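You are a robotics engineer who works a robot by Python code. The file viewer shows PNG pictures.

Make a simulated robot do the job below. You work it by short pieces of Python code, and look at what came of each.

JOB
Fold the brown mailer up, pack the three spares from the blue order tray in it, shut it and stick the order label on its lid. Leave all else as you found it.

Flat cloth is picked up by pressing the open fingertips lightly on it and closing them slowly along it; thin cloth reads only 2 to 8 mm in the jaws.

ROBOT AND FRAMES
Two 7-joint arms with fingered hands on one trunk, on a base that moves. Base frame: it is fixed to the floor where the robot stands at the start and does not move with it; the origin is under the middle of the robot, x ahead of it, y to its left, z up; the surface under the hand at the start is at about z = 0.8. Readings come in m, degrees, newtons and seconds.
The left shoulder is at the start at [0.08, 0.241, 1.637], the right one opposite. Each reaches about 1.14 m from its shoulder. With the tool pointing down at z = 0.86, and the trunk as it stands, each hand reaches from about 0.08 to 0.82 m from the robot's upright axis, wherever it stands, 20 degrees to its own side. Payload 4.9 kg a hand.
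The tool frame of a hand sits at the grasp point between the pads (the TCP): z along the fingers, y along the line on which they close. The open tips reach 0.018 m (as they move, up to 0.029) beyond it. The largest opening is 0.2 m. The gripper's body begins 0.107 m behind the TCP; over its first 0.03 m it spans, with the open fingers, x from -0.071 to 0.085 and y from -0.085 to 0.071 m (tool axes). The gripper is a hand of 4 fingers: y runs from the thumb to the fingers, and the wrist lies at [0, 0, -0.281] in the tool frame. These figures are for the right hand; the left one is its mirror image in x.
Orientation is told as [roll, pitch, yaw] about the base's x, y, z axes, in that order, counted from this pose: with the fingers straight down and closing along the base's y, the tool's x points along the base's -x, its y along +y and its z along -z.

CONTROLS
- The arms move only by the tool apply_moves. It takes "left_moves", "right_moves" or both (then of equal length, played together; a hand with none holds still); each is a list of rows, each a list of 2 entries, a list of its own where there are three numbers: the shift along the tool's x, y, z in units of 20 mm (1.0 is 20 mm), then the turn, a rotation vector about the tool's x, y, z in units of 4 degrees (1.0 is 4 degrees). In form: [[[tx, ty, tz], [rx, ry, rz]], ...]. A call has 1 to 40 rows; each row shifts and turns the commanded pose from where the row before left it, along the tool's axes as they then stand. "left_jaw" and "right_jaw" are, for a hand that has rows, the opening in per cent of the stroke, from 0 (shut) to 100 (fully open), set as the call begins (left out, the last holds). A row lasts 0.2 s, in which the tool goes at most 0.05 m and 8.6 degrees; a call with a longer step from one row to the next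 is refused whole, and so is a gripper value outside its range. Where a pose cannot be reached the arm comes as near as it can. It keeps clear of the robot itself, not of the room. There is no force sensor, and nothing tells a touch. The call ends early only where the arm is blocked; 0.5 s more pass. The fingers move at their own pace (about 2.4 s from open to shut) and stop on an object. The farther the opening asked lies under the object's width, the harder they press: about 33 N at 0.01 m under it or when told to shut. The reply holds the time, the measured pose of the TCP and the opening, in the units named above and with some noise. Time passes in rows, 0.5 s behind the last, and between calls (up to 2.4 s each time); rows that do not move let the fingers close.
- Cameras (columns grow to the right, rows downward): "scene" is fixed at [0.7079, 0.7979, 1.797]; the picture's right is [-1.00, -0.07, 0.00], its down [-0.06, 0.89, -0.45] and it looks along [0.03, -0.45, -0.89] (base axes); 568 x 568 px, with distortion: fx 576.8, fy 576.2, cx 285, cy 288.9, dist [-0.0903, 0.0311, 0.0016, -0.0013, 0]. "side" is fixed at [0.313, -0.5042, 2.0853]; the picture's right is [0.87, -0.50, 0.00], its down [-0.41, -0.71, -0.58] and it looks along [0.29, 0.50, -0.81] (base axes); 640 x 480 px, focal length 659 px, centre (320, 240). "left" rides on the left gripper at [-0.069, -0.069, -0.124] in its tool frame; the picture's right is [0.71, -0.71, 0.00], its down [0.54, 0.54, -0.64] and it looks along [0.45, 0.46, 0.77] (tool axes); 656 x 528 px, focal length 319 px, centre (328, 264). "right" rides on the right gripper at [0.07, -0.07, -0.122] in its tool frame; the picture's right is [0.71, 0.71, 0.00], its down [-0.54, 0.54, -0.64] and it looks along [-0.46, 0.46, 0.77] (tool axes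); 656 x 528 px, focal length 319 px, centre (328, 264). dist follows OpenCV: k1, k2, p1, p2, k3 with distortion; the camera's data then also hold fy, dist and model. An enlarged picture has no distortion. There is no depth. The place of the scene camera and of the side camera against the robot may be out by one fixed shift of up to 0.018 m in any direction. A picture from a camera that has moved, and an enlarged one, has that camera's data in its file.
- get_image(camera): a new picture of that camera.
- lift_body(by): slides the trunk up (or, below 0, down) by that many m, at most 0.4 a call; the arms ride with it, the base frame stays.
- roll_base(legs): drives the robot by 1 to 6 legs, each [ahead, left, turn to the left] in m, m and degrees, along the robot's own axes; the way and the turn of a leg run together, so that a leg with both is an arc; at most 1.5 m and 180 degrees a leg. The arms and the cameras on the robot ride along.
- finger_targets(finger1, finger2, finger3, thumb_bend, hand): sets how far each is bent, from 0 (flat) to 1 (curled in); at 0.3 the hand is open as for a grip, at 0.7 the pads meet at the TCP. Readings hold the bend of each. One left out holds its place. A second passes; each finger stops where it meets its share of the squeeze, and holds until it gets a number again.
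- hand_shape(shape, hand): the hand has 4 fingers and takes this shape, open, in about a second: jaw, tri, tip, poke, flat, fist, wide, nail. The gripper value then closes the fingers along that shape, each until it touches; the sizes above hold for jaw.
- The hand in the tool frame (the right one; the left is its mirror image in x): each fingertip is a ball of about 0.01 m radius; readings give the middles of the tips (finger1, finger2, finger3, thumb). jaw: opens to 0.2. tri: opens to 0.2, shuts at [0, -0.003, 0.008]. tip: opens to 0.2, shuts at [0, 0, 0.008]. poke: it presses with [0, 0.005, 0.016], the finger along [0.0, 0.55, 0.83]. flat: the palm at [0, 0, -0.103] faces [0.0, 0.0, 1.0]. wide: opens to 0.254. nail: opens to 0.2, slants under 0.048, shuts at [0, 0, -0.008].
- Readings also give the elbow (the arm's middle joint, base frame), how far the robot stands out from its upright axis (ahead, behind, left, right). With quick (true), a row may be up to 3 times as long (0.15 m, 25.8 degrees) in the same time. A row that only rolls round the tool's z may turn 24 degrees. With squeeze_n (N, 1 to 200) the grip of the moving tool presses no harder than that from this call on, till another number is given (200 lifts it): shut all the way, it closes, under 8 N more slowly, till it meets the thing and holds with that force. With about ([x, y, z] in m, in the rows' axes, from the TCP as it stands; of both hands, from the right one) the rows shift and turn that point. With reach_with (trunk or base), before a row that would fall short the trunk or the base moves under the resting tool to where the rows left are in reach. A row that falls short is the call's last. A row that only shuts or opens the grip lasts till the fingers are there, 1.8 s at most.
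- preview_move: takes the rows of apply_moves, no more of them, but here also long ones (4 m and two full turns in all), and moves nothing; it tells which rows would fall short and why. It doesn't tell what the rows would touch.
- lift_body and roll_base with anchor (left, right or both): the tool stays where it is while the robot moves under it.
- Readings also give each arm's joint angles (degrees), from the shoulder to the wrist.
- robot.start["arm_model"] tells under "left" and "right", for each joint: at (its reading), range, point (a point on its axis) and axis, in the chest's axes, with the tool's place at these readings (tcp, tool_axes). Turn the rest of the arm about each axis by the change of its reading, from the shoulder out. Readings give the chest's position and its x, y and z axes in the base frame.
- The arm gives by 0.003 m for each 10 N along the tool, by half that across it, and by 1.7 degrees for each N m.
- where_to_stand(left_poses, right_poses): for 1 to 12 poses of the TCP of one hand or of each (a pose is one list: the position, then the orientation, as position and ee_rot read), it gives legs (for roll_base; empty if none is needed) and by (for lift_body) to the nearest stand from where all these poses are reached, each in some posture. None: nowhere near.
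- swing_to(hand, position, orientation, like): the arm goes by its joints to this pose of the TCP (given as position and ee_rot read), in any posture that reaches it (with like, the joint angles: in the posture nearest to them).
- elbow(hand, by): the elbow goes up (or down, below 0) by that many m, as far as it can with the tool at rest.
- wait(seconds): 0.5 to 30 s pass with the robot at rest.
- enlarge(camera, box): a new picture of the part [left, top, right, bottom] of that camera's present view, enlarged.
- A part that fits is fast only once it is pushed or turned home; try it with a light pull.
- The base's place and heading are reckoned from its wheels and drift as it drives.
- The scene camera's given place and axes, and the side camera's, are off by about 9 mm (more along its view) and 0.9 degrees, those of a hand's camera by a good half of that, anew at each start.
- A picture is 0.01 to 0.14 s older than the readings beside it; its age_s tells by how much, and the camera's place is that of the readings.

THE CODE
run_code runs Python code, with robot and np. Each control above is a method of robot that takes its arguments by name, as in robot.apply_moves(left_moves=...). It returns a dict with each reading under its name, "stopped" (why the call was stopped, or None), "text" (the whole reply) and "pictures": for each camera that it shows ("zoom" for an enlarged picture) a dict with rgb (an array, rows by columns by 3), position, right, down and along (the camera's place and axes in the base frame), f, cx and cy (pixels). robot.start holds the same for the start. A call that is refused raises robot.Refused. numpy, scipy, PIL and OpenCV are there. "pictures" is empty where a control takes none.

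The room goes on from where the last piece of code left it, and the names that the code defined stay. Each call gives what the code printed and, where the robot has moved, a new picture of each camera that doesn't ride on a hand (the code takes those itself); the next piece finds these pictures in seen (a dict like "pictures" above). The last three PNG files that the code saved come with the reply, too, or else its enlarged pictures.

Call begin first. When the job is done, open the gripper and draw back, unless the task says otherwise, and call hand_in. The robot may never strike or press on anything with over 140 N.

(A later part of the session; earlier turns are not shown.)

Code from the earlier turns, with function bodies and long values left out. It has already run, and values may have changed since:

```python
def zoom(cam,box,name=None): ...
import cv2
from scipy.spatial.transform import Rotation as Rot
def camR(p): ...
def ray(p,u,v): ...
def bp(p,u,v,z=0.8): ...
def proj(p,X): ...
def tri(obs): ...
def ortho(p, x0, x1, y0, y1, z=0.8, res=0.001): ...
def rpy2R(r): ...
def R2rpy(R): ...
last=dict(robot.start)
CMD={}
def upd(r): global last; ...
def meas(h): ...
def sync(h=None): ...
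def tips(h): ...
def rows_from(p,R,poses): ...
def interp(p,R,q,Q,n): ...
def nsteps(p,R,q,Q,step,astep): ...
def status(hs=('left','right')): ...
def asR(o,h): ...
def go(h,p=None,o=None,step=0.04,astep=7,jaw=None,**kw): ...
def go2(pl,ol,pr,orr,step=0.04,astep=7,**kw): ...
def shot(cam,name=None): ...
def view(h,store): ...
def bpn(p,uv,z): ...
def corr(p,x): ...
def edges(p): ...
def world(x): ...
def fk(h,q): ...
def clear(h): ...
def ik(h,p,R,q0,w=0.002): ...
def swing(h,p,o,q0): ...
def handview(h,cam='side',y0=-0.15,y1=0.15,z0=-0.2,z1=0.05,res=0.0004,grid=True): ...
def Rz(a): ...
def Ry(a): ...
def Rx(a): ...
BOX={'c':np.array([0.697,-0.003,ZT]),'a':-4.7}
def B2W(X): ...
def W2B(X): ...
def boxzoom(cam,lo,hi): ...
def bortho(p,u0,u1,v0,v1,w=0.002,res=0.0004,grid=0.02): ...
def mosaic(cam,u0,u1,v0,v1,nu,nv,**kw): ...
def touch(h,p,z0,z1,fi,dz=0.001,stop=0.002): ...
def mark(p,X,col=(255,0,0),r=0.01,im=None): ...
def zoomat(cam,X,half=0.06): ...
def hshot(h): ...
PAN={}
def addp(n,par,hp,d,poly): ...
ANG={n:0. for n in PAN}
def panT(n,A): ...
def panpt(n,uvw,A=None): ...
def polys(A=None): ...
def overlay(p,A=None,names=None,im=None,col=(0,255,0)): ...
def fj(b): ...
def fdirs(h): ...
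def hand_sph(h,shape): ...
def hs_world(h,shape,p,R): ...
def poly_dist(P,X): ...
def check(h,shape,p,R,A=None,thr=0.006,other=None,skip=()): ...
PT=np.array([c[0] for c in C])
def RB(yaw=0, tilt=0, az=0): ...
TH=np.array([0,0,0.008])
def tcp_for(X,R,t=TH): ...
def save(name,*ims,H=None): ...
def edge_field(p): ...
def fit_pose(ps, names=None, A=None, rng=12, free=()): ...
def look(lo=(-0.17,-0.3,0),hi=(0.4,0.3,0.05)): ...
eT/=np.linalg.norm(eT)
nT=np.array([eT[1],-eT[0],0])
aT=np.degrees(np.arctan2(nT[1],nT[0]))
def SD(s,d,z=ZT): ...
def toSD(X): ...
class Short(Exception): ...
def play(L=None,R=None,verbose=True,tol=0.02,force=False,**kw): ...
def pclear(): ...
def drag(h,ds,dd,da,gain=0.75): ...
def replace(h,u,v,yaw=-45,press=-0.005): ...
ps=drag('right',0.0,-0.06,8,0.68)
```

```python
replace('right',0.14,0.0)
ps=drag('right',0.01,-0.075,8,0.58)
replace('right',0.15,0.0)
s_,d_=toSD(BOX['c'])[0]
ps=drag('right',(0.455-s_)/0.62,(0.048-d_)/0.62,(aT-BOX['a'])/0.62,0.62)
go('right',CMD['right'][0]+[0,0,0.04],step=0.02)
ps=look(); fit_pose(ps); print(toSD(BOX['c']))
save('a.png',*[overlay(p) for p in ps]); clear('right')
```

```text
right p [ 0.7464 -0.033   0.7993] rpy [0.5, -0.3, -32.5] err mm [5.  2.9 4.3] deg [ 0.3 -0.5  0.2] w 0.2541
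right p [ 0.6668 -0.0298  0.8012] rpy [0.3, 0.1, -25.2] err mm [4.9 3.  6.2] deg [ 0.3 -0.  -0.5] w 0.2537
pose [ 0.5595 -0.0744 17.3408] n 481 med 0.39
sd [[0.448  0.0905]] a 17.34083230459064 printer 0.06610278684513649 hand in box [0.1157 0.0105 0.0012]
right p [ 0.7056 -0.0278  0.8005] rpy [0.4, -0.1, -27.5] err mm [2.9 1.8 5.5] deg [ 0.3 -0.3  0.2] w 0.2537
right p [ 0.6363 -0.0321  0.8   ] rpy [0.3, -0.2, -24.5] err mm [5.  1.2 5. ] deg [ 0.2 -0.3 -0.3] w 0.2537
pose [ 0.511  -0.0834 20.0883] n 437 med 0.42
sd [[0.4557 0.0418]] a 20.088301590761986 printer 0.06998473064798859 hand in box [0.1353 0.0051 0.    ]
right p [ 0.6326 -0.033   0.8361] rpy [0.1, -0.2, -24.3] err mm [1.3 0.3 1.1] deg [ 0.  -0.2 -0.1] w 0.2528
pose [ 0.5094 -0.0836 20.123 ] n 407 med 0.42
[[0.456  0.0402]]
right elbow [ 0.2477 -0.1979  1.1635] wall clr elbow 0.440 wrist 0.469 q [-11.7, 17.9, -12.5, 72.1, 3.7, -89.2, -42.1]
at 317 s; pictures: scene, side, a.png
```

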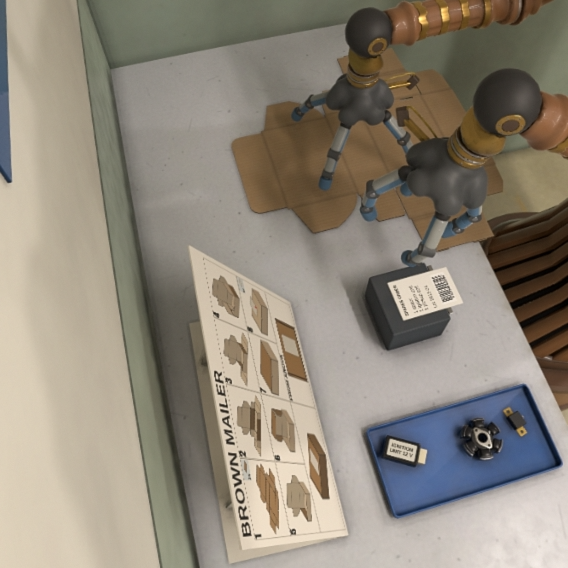

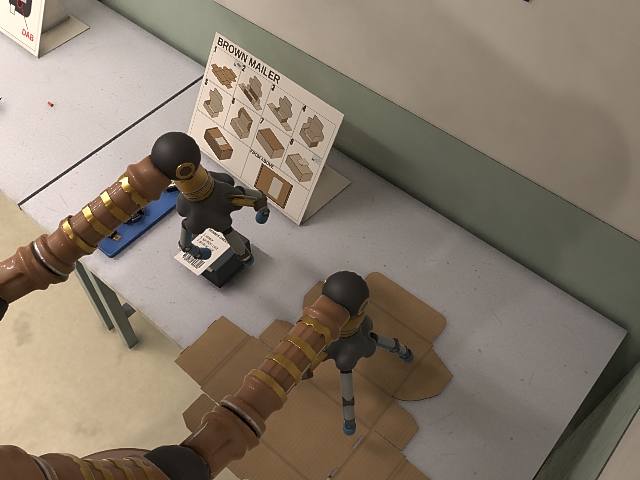

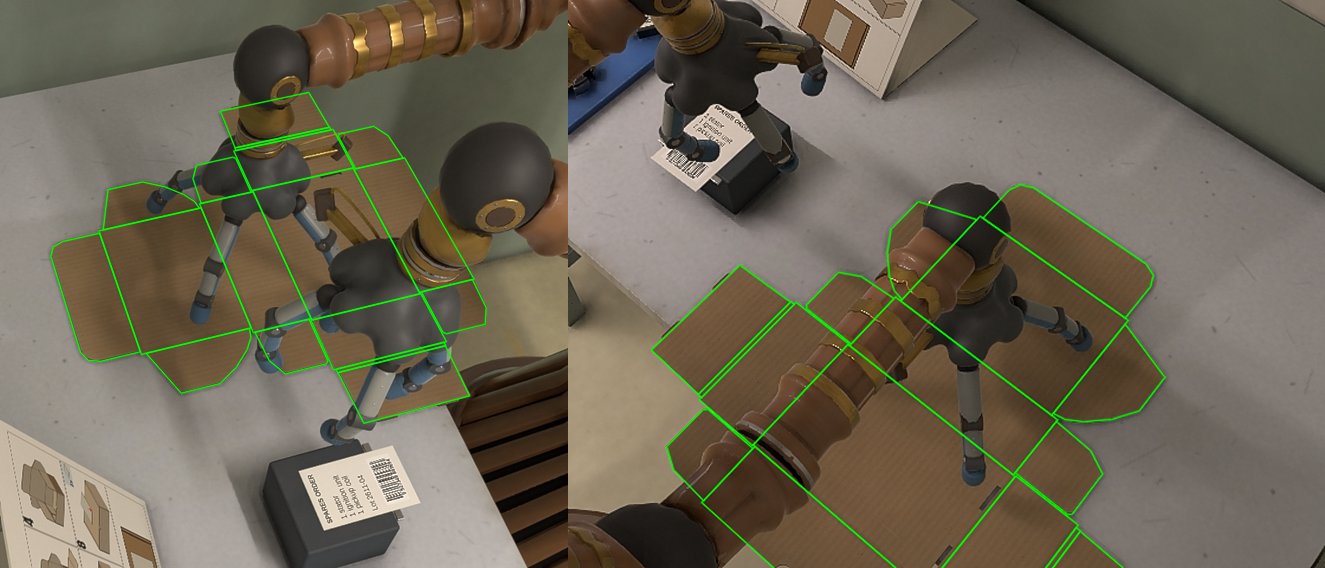

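```python
go('right',CMD['right'][0]+[0,-0.03,0.04]); upd(robot.hand_shape(shape='poke',hand='right')); upd(robot.hand_shape(shape='poke',hand='left'))
r=upd(robot.lift_body(by=0.08)); sync()
Rs=RB(-90,35,0)
def arc(n,ang,uv,off=0.012,A=None):
    A=dict(A or ANG); A[n]=ang; return panpt(n,[uv[0],uv[1],0.001-off],A)
pl=tcp_for([0.04,0.035,0.014],RB(0,0,0)); Rl=RB(0,0,0)
for a in [0,30,60,90,115]:
    A=dict(ANG,front=a); X=arc('front',a,(-0.142,-0.035)); print(a,X,check('right','poke',tcp_for(X,Rs),Rs,A,other=('left','poke',pl,Rl)))
go('right',tcp_for([-0.10,-0.12,0.14],Rs),Rs); clear('right')
go('right',tcp_for([-0.2,-0.035,0.05],Rs),Rs); clear('right')
go('left',pl+[0,0,0.10],Rl); go('left',pl+[0,0,0.006],step=0.02); go('left',pl+[0,0,-0.005],step=0.005); clear('left')
go('right',tcp_for([-0.2,-0.035,-0.028],Rs),Rs); go('right',tcp_for([-0.15,-0.035,-0.028],Rs),Rs,step=0.02); clear('right')
ps=look((-0.2,-0.3,0),(0.2,0.3,0.1)); save('a.png',*[overlay(p) for p in ps],overlay(hshot('right')))
```

```text
right p [ 0.6356 -0.0634  0.8751] rpy [0.2, -0.1, -24.3] err mm [ 4.3 -0.1  0.1] deg [ 0.1 -0.2 -0.1] w 0.2533
0 [-0.142 -0.035 -0.011] front/f3.2:-8 front/f3.tip:0 table/f3.1:-6 table/f3.2:-19 table/f3.tip:-22
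30 [-0.1394 -0.035   0.0229] front/f3.2:1 front/f3.tip:0
60 [-0.1201 -0.035   0.0509] front/f3.2:5 front/f3.tip:0
90 [-0.0895 -0.035   0.0655] front/f3.tip:0
115 [-0.0611 -0.035   0.0645] front/f3.tip:0 hand/f0.2:5
right p [ 0.4512 -0.2355  0.9452] rpy [35.1, 0.0, -70.0] err mm [-1.3 -3.3 -1.4] deg [ 0.  -0.1 -0.1] w 0.0
right elbow [-0.1048 -0.2218  1.2528] wall clr elbow 0.534 wrist 0.335 q [6.1, -29.9, 3.5, 115.5, 21.6, -55.7, -36.1]
right p [ 0.3276 -0.1886  0.8585] rpy [35.1, -0.1, -70.0] err mm [-1.7 -1.8  1.9] deg [-0.1 -0.1 -0.1] w 0.0
right elbow [-0.1848 -0.2195  1.2919] wall clr elbow 0.562 wrist 0.421 q [5.4, -41.5, -0.9, 107.5, 23.4, -35.7, -40.4]
left p [ 0.5343 -0.0373  0.9194] rpy [0.5, 0.1, 20.4] err mm [-0.6 -0.3 -2.6] deg [0.4 0.3 0.3] w 0.0
left p [ 0.5344 -0.0331  0.8249] rpy [0.6, 0.1, 20.4] err mm [-0.5  3.9 -3.1] deg [0.5 0.3 0.3] w 0.0
left p [ 0.5351 -0.0379  0.8204] rpy [0.4, 0.0, 20.3] err mm [ 0.2 -0.9  3.4] deg [0.4 0.1 0.2] w 0.0
left elbow [0.1941 0.1645 1.2289] wall clr elbow 0.800 wrist 0.494 q [-33.5, 12.8, 2.7, 64.9, -0.8, -78.0, 141.4]
right p [ 0.3313 -0.1857  0.7813] rpy [35.2, 0.1, -70.0] err mm [2.  1.1 2.7] deg [ 0.2 -0.2 -0.1] w 0.0
right p [ 0.377  -0.1689  0.7807] rpy [35.1, 0.0, -70.1] err mm [0.7 0.7 2.1] deg [ 0.  -0.1 -0.2] w 0.0
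right elbow [-0.1145 -0.2184  1.2531] wall clr elbow 0.540 wrist 0.423 q [5.6, -30.9, -4.0, 90.9, 22.6, -29.1, -39.5]
at 336 s; pictures: scene, side, a.png
```

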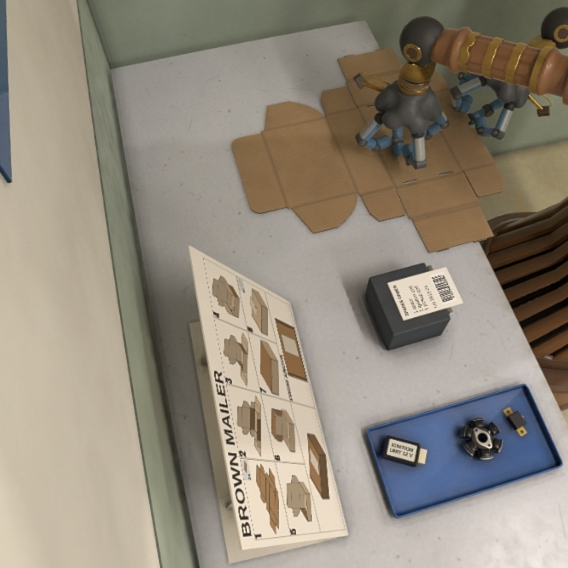

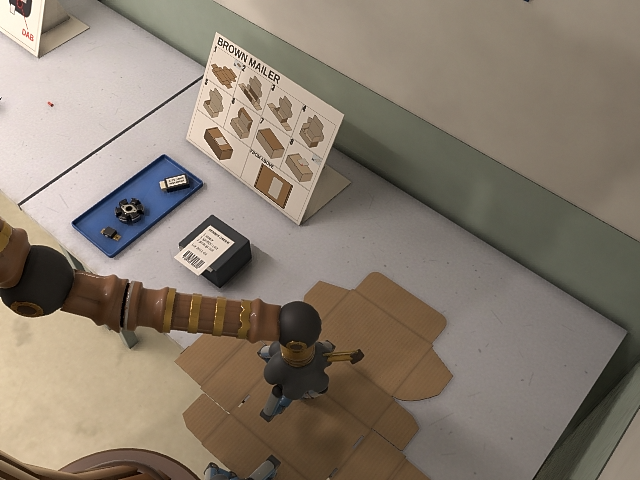

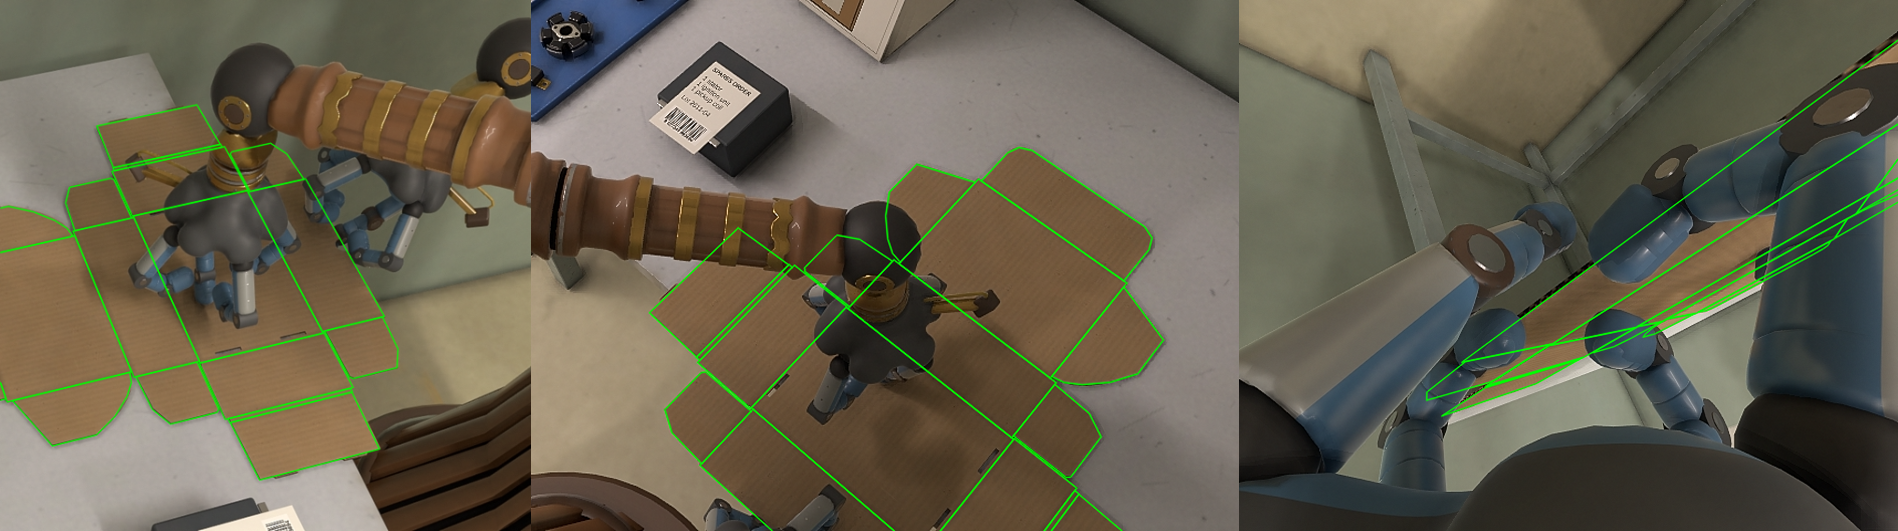

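```python
def sweep(h,n,a0,a1,uv,R,t=TH,off=0.012,da=4,R1=None,**kw):
    k=int(abs(a1-a0)/da)+1; P=[]
    for i in range(1,k+1):
        Ri=R if R1 is None else R@Rot.from_rotvec(Rot.from_matrix(R.T@R1).as_rotvec()*i/k).as_matrix()
        P.append((tcp_for(arc(n,a0+(a1-a0)*i/k,uv,off),Ri,t),Ri))
    play(**{'L' if h=='left' else 'R':P},**kw)
go('right',tcp_for([-0.143,-0.035,-0.014],Rs),step=0.005)
sweep('right','front',0,60,(-0.142,-0.035),Rs); ANG['front']=60
p1=boxzoom('scene',(-0.2,-0.22,0),(0.1,0.22,0.1)); i1=overlay(p1)
print(W2B(tips('right')[3]),last['right_fingertips'][3])
sweep('right','front',60,15,(-0.146,-0.035),Rs,off=0.014)
upd(robot.wait(seconds=1))
p2=boxzoom('scene',(-0.2,-0.22,0),(0.1,0.22,0.1)); i2=overlay(p2,dict(ANG,front=40),['front','fearL','fearR','floor'])
i2=overlay(p2,dict(ANG,front=20),['fearL'],i2,(255,0,0))
save('a.png',i1,i2,H=800)
```

```text
right p [ 0.3821 -0.1675  0.7931] rpy [35.1, 0.0, -70.0] err mm [-0.8 -0.3  0.5] deg [ 0.  -0.1 -0.1] w 0.0
right p [ 0.4027 -0.162   0.8554] rpy [34.9, -0.2, -70.2] err mm [-1.6 -2.6 -2. ] deg [-0.2  0.  -0.3] w 0.0
[-0.1222 -0.0373  0.0486] [-0.0003, 0.0002, 0.0084]
right p [ 0.3787 -0.1709  0.8126] rpy [35.1, 0.0, -70.0] err mm [-0.1 -2.2  0.8] deg [ 0.  -0.1 -0.1] w 0.0
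at 344 s; pictures: scene, side, a.png
```

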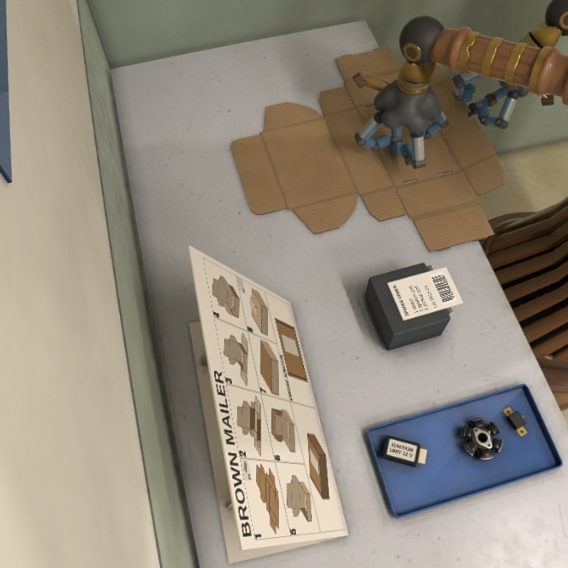

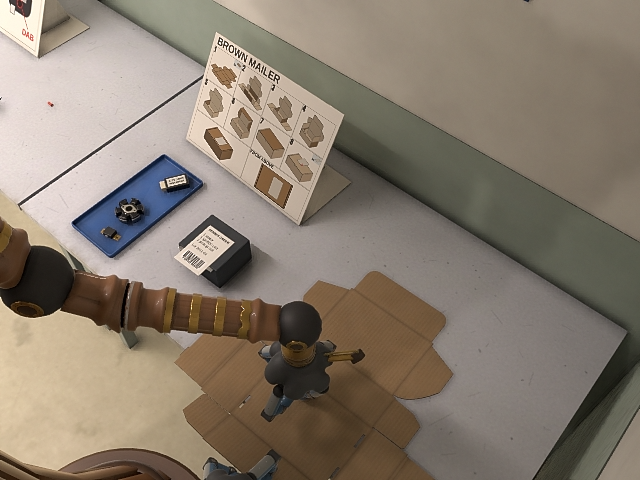

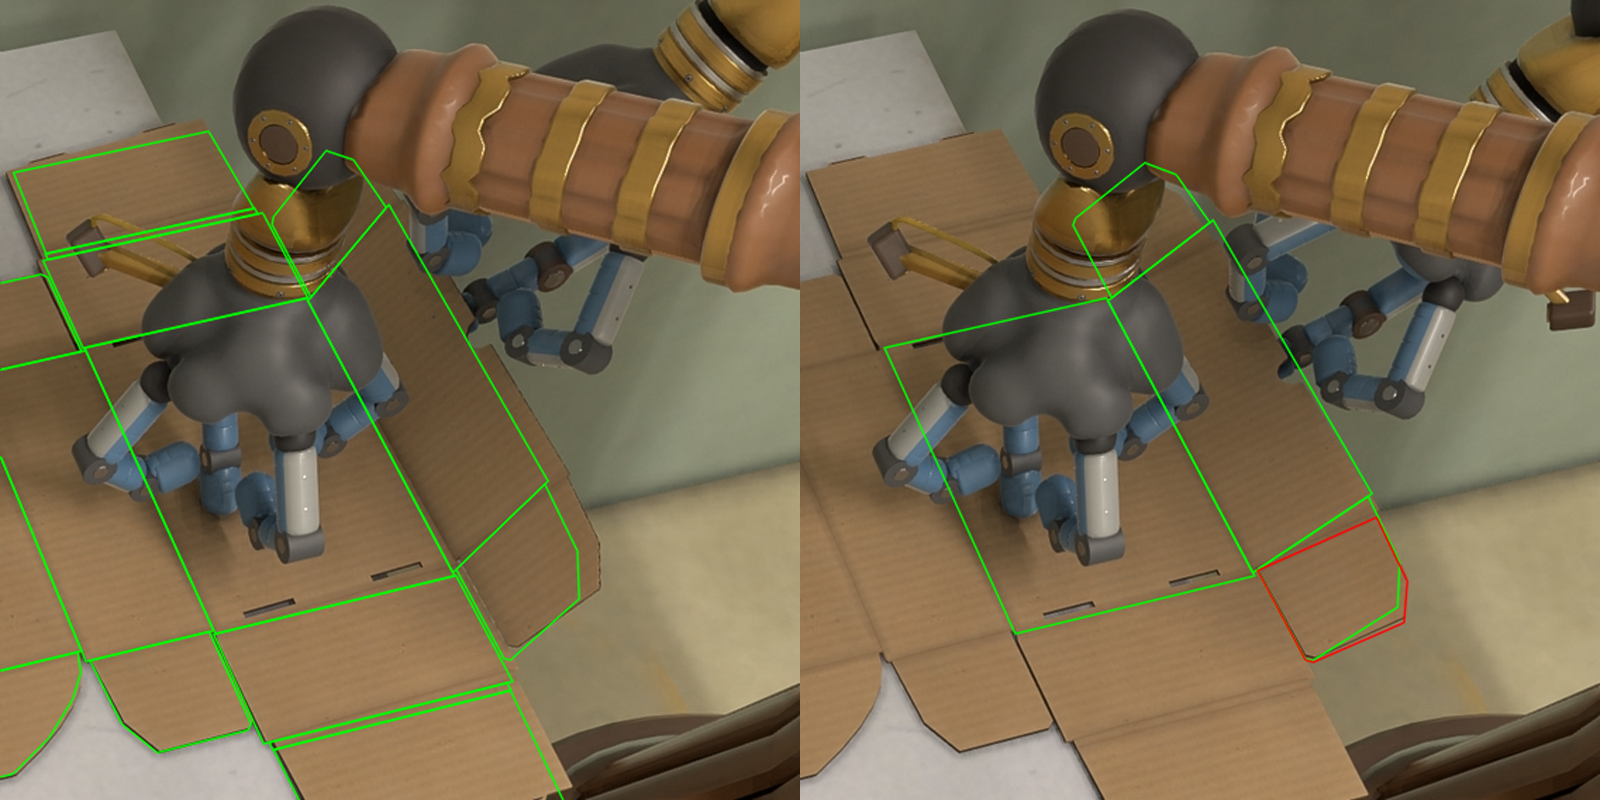

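```python
go('right',tcp_for([-0.19,-0.035,-0.02],Rs),step=0.02); upd(robot.wait(seconds=2))
ANG['front']=20
ps=look((-0.17,-0.3,0),(0.4,0.3,0.05)); fit_pose(ps,names=[n for n in PAN if n not in('front','fearL','fearR')])
p=boxzoom('side',(-0.17,0.05,0),(-0.05,0.22,0.06)); q=boxzoom('scene',(-0.17,0.05,0),(-0.05,0.22,0.06))
def multi(p,n,angs,names=None,A=None):
    im=p['rgb'].copy()
    for a,c in zip(angs,[(255,0,0),(0,255,0),(0,160,255),(255,255,0),(255,0,255)]): overlay(p,dict(A or ANG,**{n:a}),names or [n],im,c)
    return im
save('a.png',multi(p,'front',[10,20,30],['fearL']),multi(q,'front',[10,20,30],['fearL']),multi(hshot('right'),'front',[10,20,30]))
```

```text
right p [ 0.337  -0.1828  0.7873] rpy [35.2, 0.1, -70.0] err mm [-1.7  0.6  0.7] deg [ 0.2 -0.2 -0.1] w 0.0
pose [ 0.5117 -0.0852 20.9995] n 440 med 0.32
at 347 s; pictures: scene, side, a.png
```

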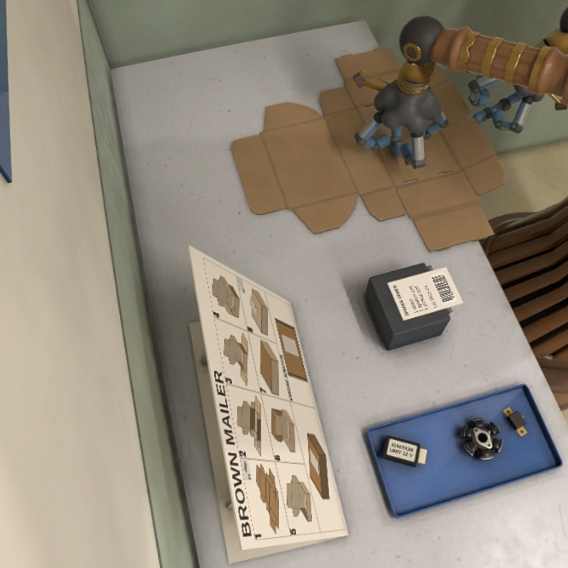

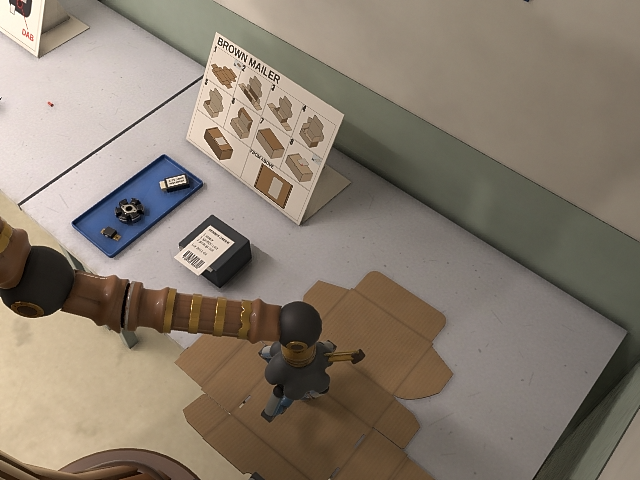

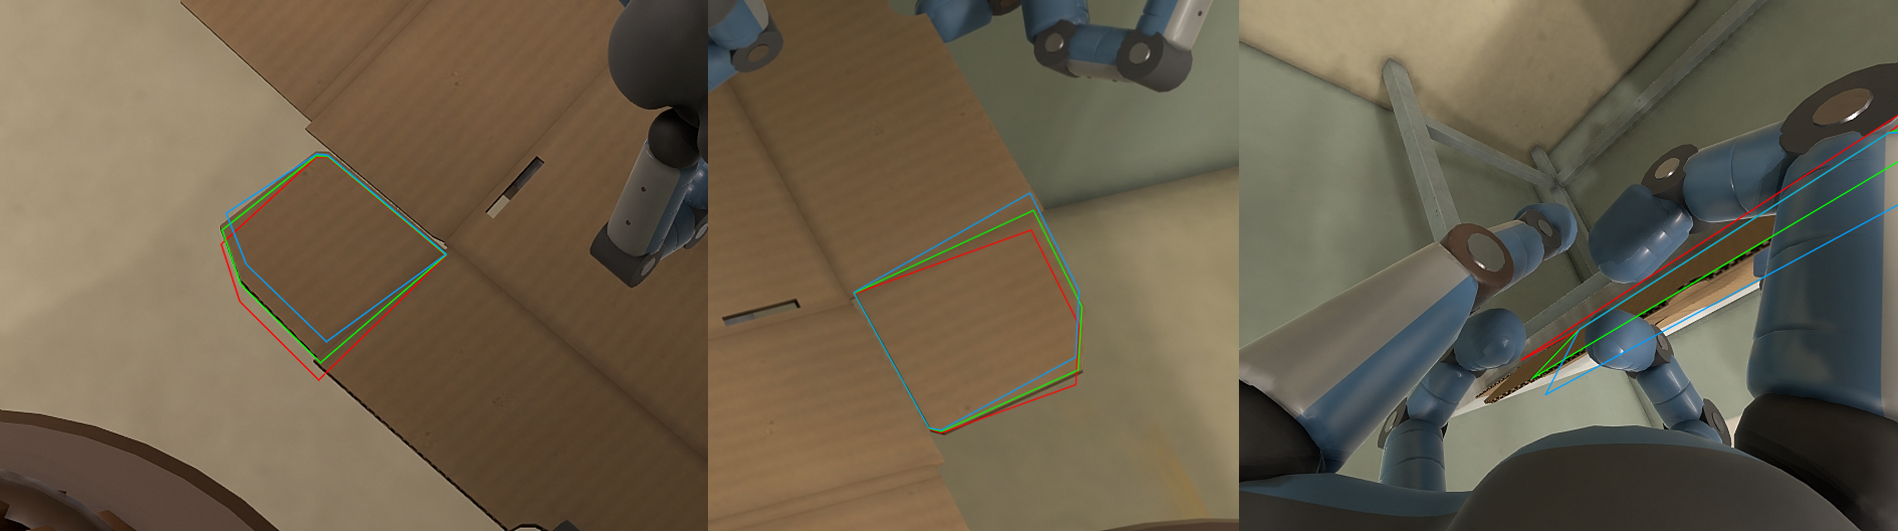

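```python
ANG['front']=21
go('left',CMD['left'][0]+[0,0,0.03],step=0.015); go('left',B2W([0.12,0.14,0.16]),RB(0,15,-60))
go('right',tcp_for([-0.19,-0.02,0.07],Rs),Rs)
def RP(az,tilt,spin=0): return RB(az-90+spin,tilt,az)   # poke, thumb underneath, pointing toward az
def rollv(a): return Rz(BOX['a'])@Ry(-a)@Rz(-BOX['a'])
RL0=RP(-70,45); print(R2rpy(RL0))
def lidA(th): 
    e=min(1,th/24); return dict(ANG,back=th,lid=16*e,tuck=5*e)
LP=[]
Rh=RP(0,40); ph=tcp_for([0.02,0.0,0.013],Rh)
for th in [4,10,20,30,45,60,75,90,100]:
    A=lidA(th); X=panpt('tuck',[0.355,0.088,-0.011],A); R=rollv(0.7*max(0,th+A['lid']-8))@RL0
    LP.append((tcp_for(X,R),R)); print(th,X,check('left','poke',*LP[-1],A,other=('right','poke',ph,Rh)),'|',check('right','poke',ph,Rh,A))
print(robot.where_to_stand(left_poses=[list(map(float,np.r_[p,R2rpy(R)])) for p,R in LP],right_poses=[list(map(float,np.r_[ph,R2rpy(Rh)]))])['text'])
q=last['left_joint angles']
for p,R in LP:
    q,e=ik('left',p,R,q); print(np.round(q),round(e,2),fk('left',q)[2][3])
```

```text
left p [ 0.5357 -0.0358  0.8471] rpy [0.4, 0.1, 20.4] err mm [0.8 1.2 0.1] deg [0.3 0.2 0.3] w 0.0
left p [0.5751 0.0912 0.9644] rpy [-12.6, -7.1, 21.7] err mm [1.5 2.7 4.4] deg [ 0.3  0.5 -0.1] w 0.0
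right p [ 0.3369 -0.1749  0.8761] rpy [35.1, -0.1, -70.0] err mm [-0.3 -1.3 -0.5] deg [-0.1 -0.1 -0.1] w 0.0
[  45.        0.     -139.0005]
4 [0.355  0.088  0.0182] tuck/f3.2:-6 tuck/f3.tip:0 | floor/f3.2:3 floor/f3.tip:0 table/f3.2:5 table/f3.tip:2
10 [0.3489 0.088  0.0616] tuck/f3.2:-6 tuck/f3.tip:-0 | floor/f3.2:3 floor/f3.tip:0 table/f3.2:5 table/f3.tip:2
20 [0.3232 0.088  0.1299] tuck/f3.2:-7 tuck/f3.tip:-0 | floor/f3.2:3 floor/f3.tip:0 table/f3.2:5 table/f3.tip:2
30 [0.2905 0.088  0.1779] tuck/f3.2:-7 tuck/f3.tip:0 | floor/f3.2:3 floor/f3.tip:0 table/f3.2:5 table/f3.tip:2
45 [0.2375 0.088  0.227 ] tuck/f3.2:-8 tuck/f3.tip:-0 | floor/f3.2:3 floor/f3.tip:0 table/f3.2:5 table/f3.tip:2
60 [0.1735 0.088  0.2607] tuck/f3.2:-8 tuck/f3.tip:0 | floor/f3.2:3 floor/f3.tip:0 table/f3.2:5 table/f3.tip:2
75 [0.103  0.088  0.2767] tuck/f3.2:-8 tuck/f3.tip:0 | floor/f3.2:3 floor/f3.tip:0 table/f3.2:5 table/f3.tip:2
90 [0.0308 0.088  0.2739] tuck/f3.2:-8 tuck/f3.tip:0 | floor/f3.2:3 floor/f3.tip:0 lid/f1.1:5 table/f3.2:5 table/f3.tip:2
100 [-0.0159  0.088   0.2617] tuck/f3.2:-8 tuck/f3.tip:0 | floor/f3.2:3 floor/f3.tip:0 lid/f1.0:-9 lid/f1.1:-10 table/f3.2:5 table/f3.tip:2
legs: []
by: -0.3
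[   0.   38.   25.   11.   44.  -39. -105.] 1.0 [0.3841 0.2566 1.3307]
[ -9.  24.  24.  42.  43. -46. -92.] 0.0 [0.2969 0.2222 1.2664]
[-15.  11.  21.  68.  44. -43. -85.] 0.0 [0.1973 0.2206 1.2251]
[-19.   2.  18.  82.  42. -38. -82.] 0.0 [0.1325 0.2332 1.2117]
[-21.  -8.  12.  95.  38. -28. -79.] 0.0 [0.0599 0.2549 1.2087]
[-19. -17.   4. 103.  32. -16. -79.] 0.0 [-0.0067  0.2714  1.2171]
[-18. -24.  -3. 105.  28.  -1. -83.] 0.0 [-0.0623  0.2826  1.2323]
[-20. -29.  -8. 101.  23.  17. -87.] 0.0 [-0.0952  0.2943  1.246 ]
[-20. -30. -12.  95.  20.  30. -90.] 0.0 [-0.1026  0.2962  1.2494]
at 352 s; pictures: scene, side
```

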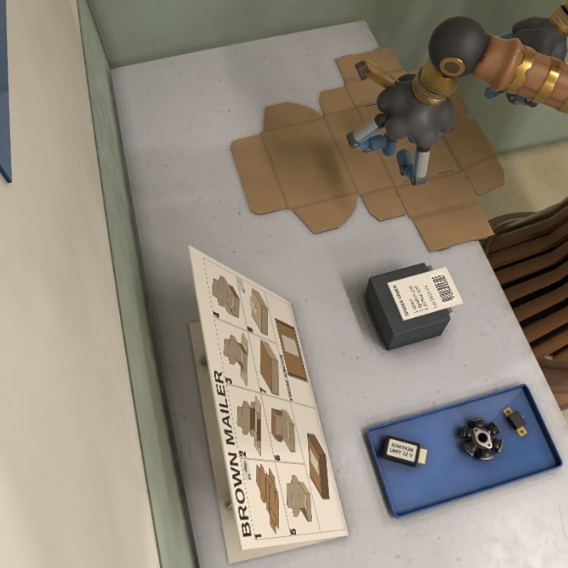

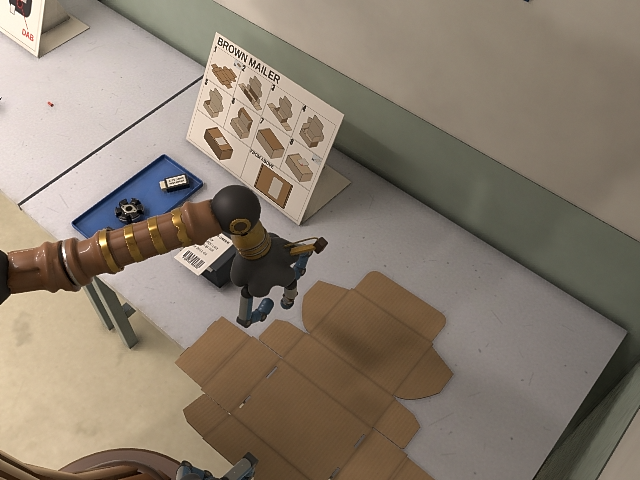

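```python
go2(CMD['left'][0]+[0,0,0.08],None,CMD['right'][0]+[0,0,0.09],None)
r=upd(robot.lift_body(by=-0.11)); sync()
RL0=RP(-72,50)
go('left',B2W([0.25,0.12,0.12]),RP(-72,20)); clear('left')
pL=tcp_for([0.345,0.135,0.016],RL0); print(check('left','poke',pL,RL0))
go('left',pL+[0,0,0.04],RL0); go('left',pL,RL0,step=0.02); clear('left')
Rs2=RP(0,25)
X=panpt('front',[-0.135,-0.0,0.014]); print(X,check('right','poke',tcp_for(X,Rs2),Rs2))
go('right',tcp_for(X+[0,0,0.03],Rs2),Rs2); go('right',tcp_for(X+[0,0,0.002],Rs2),Rs2,step=0.01); clear('right')
XS=X.copy()
ps=look(); save('a.png',*[overlay(p) for p in ps],overlay(hshot('left')))
```

```text
left p [0.5737 0.0917 1.0419] rpy [-12.7, -7.2, 21.9] err mm [0.1 3.2 1.9] deg [0.2 0.4 0.1] w 0.0
right p [ 0.3348 -0.1752  0.9673] rpy [35.1, -0.2, -69.9] err mm [-2.4 -1.6  0.7] deg [-0.2 -0.2 -0. ] w 0.0
left p [0.704  0.1174 0.9186] rpy [20.2, 0.1, -141.2] err mm [ 1.9  1.  -1.4] deg [-0.1 -0.2 -0.2] w 0.0
left elbow [0.2297 0.2154 1.1254] wall clr elbow 0.836 wrist 0.678 q [-10.8, 14.5, 7.4, 89.6, 12.9, -90.0, -46.2]
table/f3.tip:5
left p [0.7834 0.1726 0.8625] rpy [50.2, 0.1, -141.2] err mm [1.8 3.4 1.4] deg [-0.1 -0.2 -0.2] w 0.0
left p [0.7824 0.1713 0.8219] rpy [50.2, 0.1, -141.2] err mm [0.8 2.1 0.8] deg [-0.1 -0.2 -0.2] w 0.0
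left elbow [0.2614 0.2483 1.1375] wall clr elbow 0.856 wrist 0.815 q [-0.5, 19.1, 16.2, 58.2, 46.4, -62.2, -84.3]
[-0.1265  0.      0.0337] front/f3.2:3 front/f3.tip:1
right p [ 0.3916 -0.128   0.8696] rpy [25.1, -0.2, -68.7] err mm [ 1.1  3.8 -1.4] deg [-0.2 -0.2  0.3] w 0.0
right p [ 0.3891 -0.1308  0.8425] rpy [25.1, -0.2, -68.7] err mm [-1.4  1.  -0.5] deg [-0.2 -0.2  0.3] w 0.0
right elbow [-0.1335 -0.1994  1.1529] wall clr elbow 0.564 wrist 0.453 q [8.1, -34.2, -13.2, 121.4, 0.8, -64.0, -20.1]
at 366 s; pictures: scene, side, a.png
```

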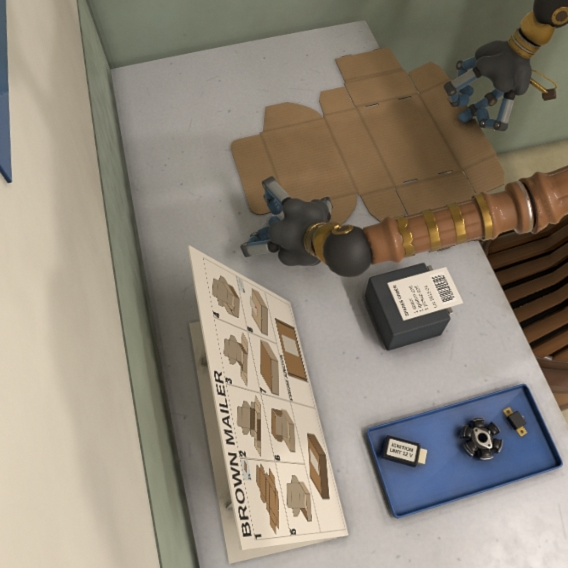

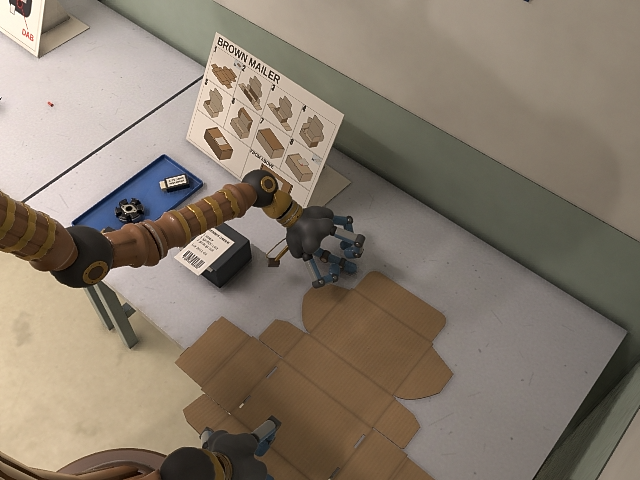

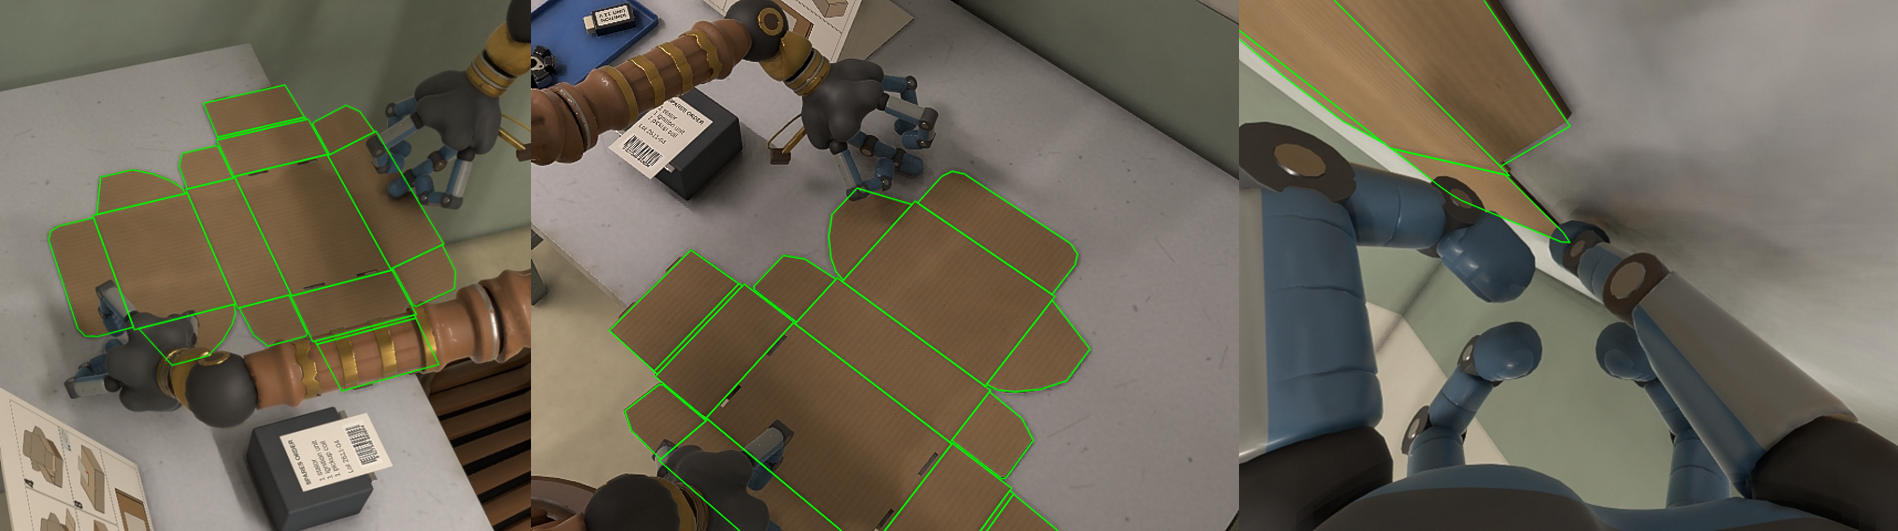

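```python
go('left',tcp_for([0.36,0.145,0.016],RL0),step=0.02)
def seesaw_pt(X,a):
    c=np.array([-toSD(BOX['c'])[0,1],0,0]); return c+Ry(-a)@(np.array(X)-c)
ims=[]
for a in [5,9,12]:
    go('right',tcp_for(seesaw_pt(XS,a),Rs2),step=0.003)
    p=boxzoom('side',(0.2,-0.19,0),(0.4,0.19,0.06)); q=boxzoom('scene',(0.2,-0.19,0),(0.4,0.19,0.06))
ims=[]
for pp in (p,q,hshot('left')):
    im=pp['rgb'].copy()
    for hh,c in zip([0,0.02,0.04,0.06],[(255,0,0),(0,255,0),(0,160,255),(255,255,0)]):
        Pp=B2W(PAN['tuck']['poly']+[0,0,hh]); cv2.polylines(im,[np.round(proj(pp,Pp)*8).astype(np.int32)],True,c,1,cv2.LINE_AA,3)
    ims.append(im)
save('a.png',*ims)
```

```text
left p [0.7945 0.1858 0.8219] rpy [50.2, 0.0, -141.1] err mm [2.5 1.9 0.8] deg [-0.2 -0.1 -0.1] w 0.0
right p [ 0.3881 -0.1304  0.835 ] rpy [25.1, -0.2, -68.8] err mm [0.1 2.3 1.5] deg [-0.2 -0.2  0.2] w 0.0
right p [ 0.387  -0.1328  0.8266] rpy [25.1, -0.2, -68.7] err mm [ 0.5  0.5 -0.7] deg [-0.2 -0.2  0.3] w 0.0
right p [ 0.3853 -0.1325  0.8227] rpy [25.1, -0.2, -68.7] err mm [-0.3  1.2  0. ] deg [-0.2 -0.2  0.3] w 0.0
at 370 s; pictures: scene, side, a.png
```

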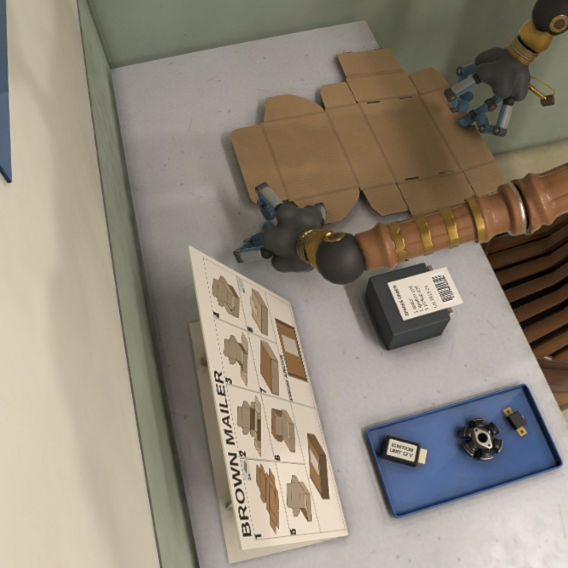

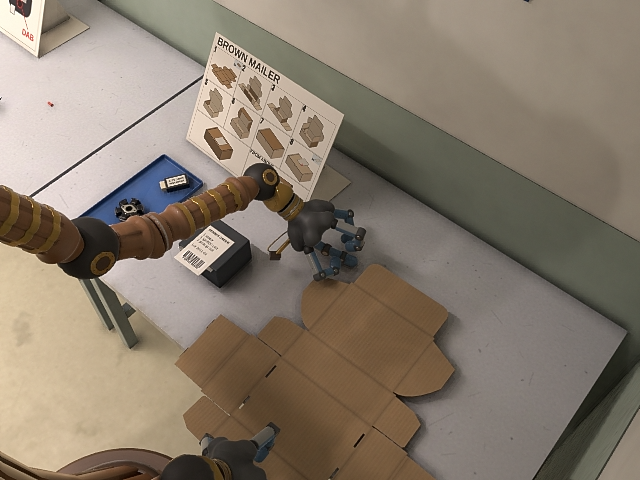

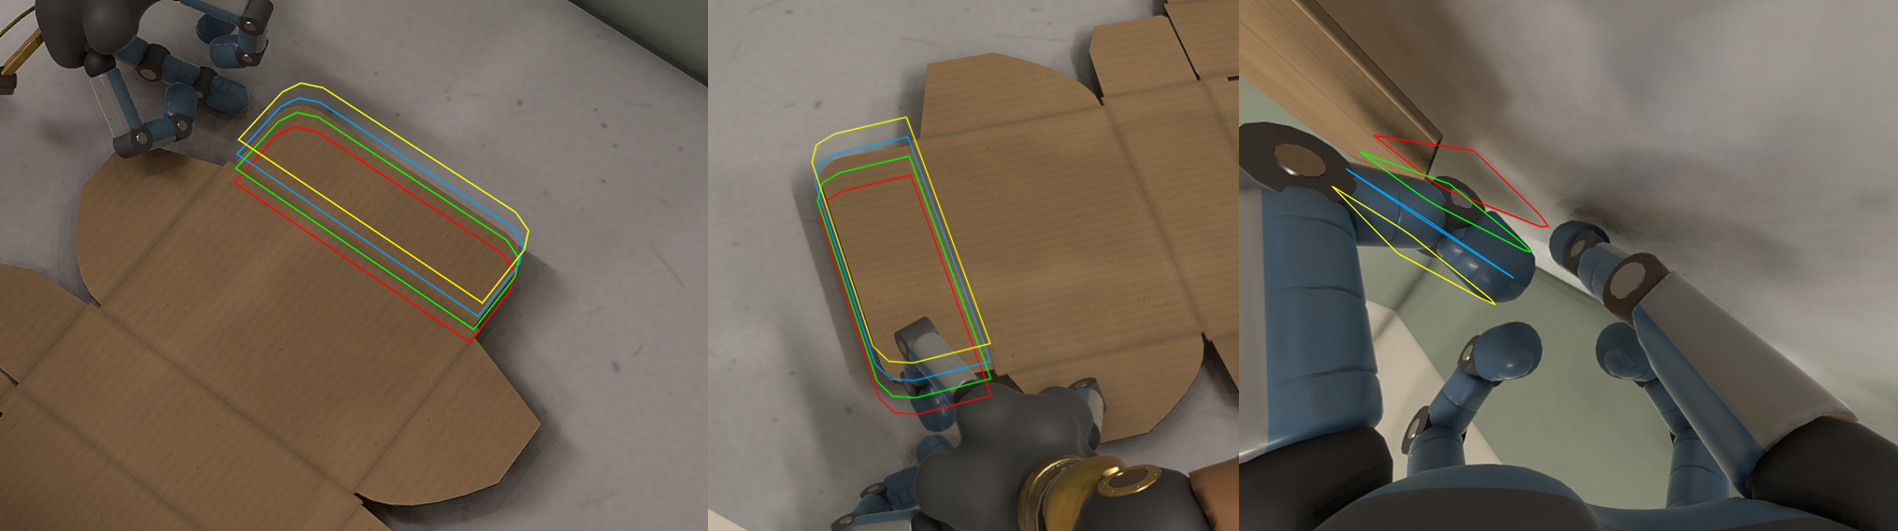

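```python
A=dict(ANG,back=7.2)
for sp in (-20,20):
    R=RL0@Rz(sp); print(sp,check('left','poke',tcp_for([0.35,0.088,0.014],R),R,A,thr=0.012))
```

```text
-20 lid/f0.2:11 lid/f0.tip:11 tuck/f0.2:11 tuck/f0.tip:10 tuck/f3.1:8 tuck/f3.2:4 tuck/f3.tip:9 table/f3.1:10 table/f3.2:4 table/f3.tip:3
20 lid/f0.1:-5 lid/f0.2:-8 lid/f0.tip:-2 tuck/f0.2:3 tuck/f0.tip:3 tuck/f3.2:5 tuck/f3.tip:9 flapL/f0.0:5 flapL/f0.1:-11 flapL/f0.2:-12 flapL/f0.tip:-2 table/f3.1:10 table/f3.2:4 table/f3.tip:3
at 370 s; pictures: none, as the robot has not moved
```

```python
RL1=RL0@Rz(-20)
go('left',tcp_for([0.355,0.145,0.0145],RL1),RL1,step=0.01,astep=4)
go('right',tcp_for(seesaw_pt(XS,14),Rs2),step=0.003)
i0=hshot('left')['rgb']
go('left',tcp_for([0.348,0.085,0.0145],RL1),RL1,step=0.008)
print(W2B(tips('left')))
p=boxzoom('side',(0.2,-0.19,0),(0.4,0.19,0.06)); save('a.png',i0,hshot('left')['rgb'],p['rgb'])
```

```text
left p [0.7889 0.1836 0.8189] rpy [48.5, -15.1, -128.1] err mm [ 1.6  1.5 -0.7] deg [-0.1 -0.3 -0.2] w 0.0
right p [ 0.3842 -0.1341  0.8198] rpy [25.1, -0.2, -68.8] err mm [-1.  -0.3  0.3] deg [-0.2 -0.2  0.2] w 0.0
left p [0.8038 0.1209 0.8214] rpy [48.5, -15.1, -128.1] err mm [ 1.5 -2.7  1.8] deg [-0.1 -0.3 -0.2] w 0.0
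[[0.3098 0.0988 0.0548]
 [0.3554 0.1005 0.0715]
 [0.3655 0.132  0.0368]
 [0.3486 0.0821 0.0162]]
at 375 s; pictures: scene, side, a.png
```

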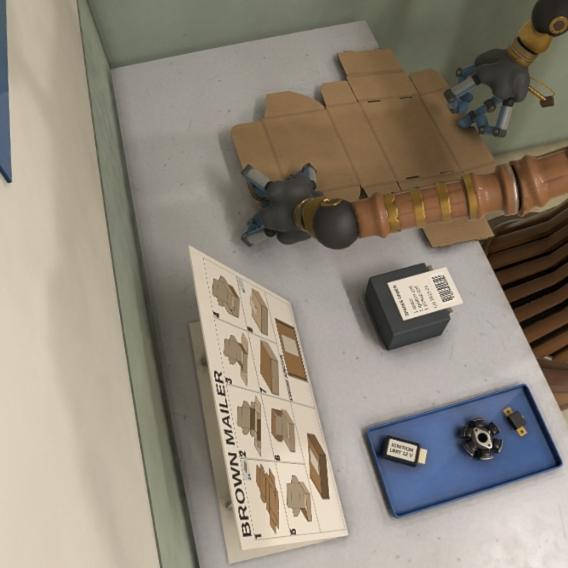

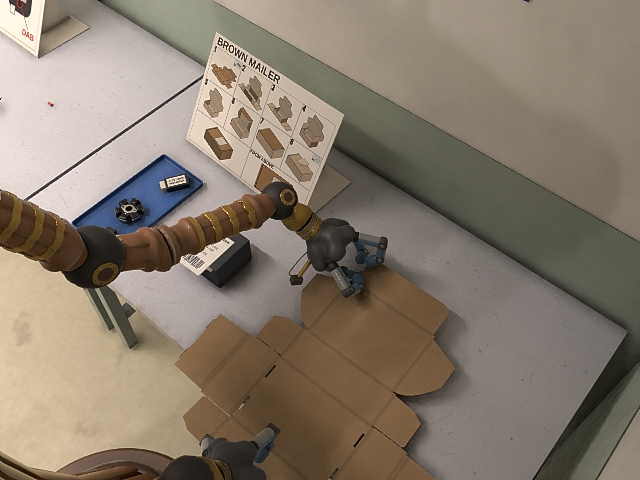

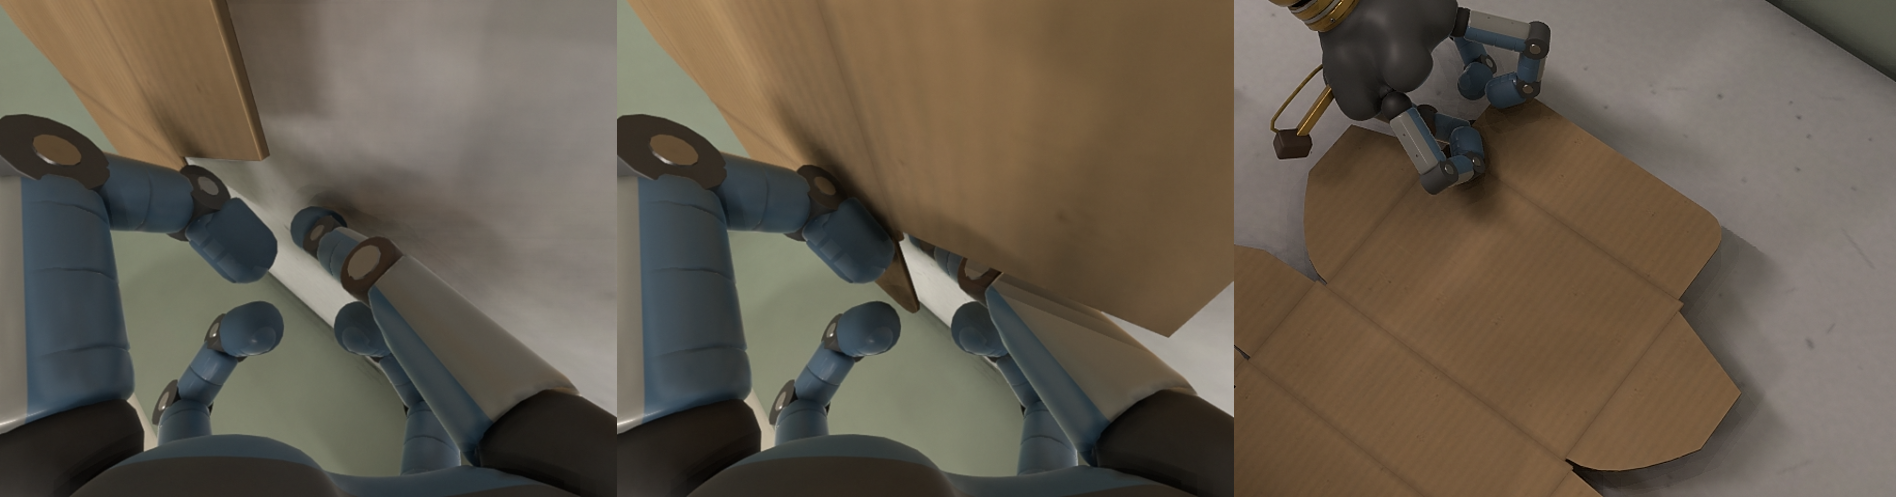

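```python
go('right',tcp_for(XS+[0,0,0.01],Rs2),step=0.004); go('right',tcp_for(XS+[0.01,0,0.05],Rs2))
Rh=RP(0,38); ph=tcp_for([0.015,0.0,0.013],Rh)
go('right',ph+[0,0,0.04],Rh); go('right',ph+[0,0,0.004],step=0.01); go('right',ph+[0,0,-0.006],step=0.003); print(W2B(tips('right')[3]),last['right_fingertips'][3])
ps=look((-0.17,-0.3,0),(0.2,0.3,0.05)); fit_pose(ps,names=['floor','sideL','sideR','innerL','innerR'])
def LPose(th):
    A=lidA(th); X=panpt('tuck',[0.348,0.083,-0.015],A); R=rollv(0.75*max(0,th+A['lid']-8))@RL1
    return tcp_for(X,R),R
for th in [5,20,45,70,90]: print(th,check('left','poke',*LPose(th),lidA(th),other=('right','poke',ph,Rh)))
go('left',*LPose(5),step=0.005)
play(L=[LPose(th) for th in np.arange(6,45.1,1.5)]); clear('left')
ANG.update(lidA(45)); ps=look((-0.17,-0.3,0),(0.3,0.3,0.25)); save('a.png',*[overlay(p) for p in ps])
```

```text
right p [ 0.3894 -0.1318  0.8515] rpy [25.1, -0.2, -68.8] err mm [-1.1  0.   0.5] deg [-0.2 -0.2  0.2] w 0.0
right p [ 0.3988 -0.1264  0.8892] rpy [25.1, -0.2, -68.8] err mm [-1.   1.8 -1.8] deg [-0.2 -0.2  0.2] w 0.0
right p [ 0.5212 -0.0797  0.8605] rpy [37.6, -0.4, -69.0] err mm [0.1 1.9 1.2] deg [-0.5  0.2 -0. ] w 0.0
right p [ 0.5205 -0.0786  0.8247] rpy [38.0, -0.3, -68.9] err mm [-0.6  3.   1.4] deg [-0.3 -0.1  0.1] w 0.0
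right p [ 0.5206 -0.0799  0.8167] rpy [38.0, -0.3, -68.7] err mm [-0.5  1.7  3.4] deg [-0.3 -0.1  0.3] w 0.0
[0.0169 0.0021 0.0132] [0.0003, 0.0031, 0.0069]
pose [ 0.5098 -0.0853 20.8689] n 122 med 0.32
5 tuck/f3.1:1 tuck/f3.2:-3 tuck/f3.tip:4
20 tuck/f3.1:0 tuck/f3.2:-5 tuck/f3.tip:4
45 tuck/f3.1:-0 tuck/f3.2:-6 tuck/f3.tip:4
70 tuck/f3.1:-0 tuck/f3.2:-7 tuck/f3.tip:4
90 tuck/f3.1:0 tuck/f3.2:-8 tuck/f3.tip:4
left p [0.8042 0.121  0.8251] rpy [48.5, -15.1, -128.1] err mm [ 2.5 -0.1 -0.5] deg [-0.2 -0.  -0.2] w 0.0
left p [0.6971 0.0809 1.0206] rpy [68.9, 19.3, -127.0] err mm [ 0.8 -0.  -1.1] deg [ 0.2 -0.2  0.1] w 0.0
left elbow [0.0535 0.2557 1.1018] wall clr elbow 0.932 wrist 0.754 q [-14.9, -8.9, 9.1, 107.3, 40.4, -36.6, -62.1]
at 388 s; pictures: scene, side, a.png
```

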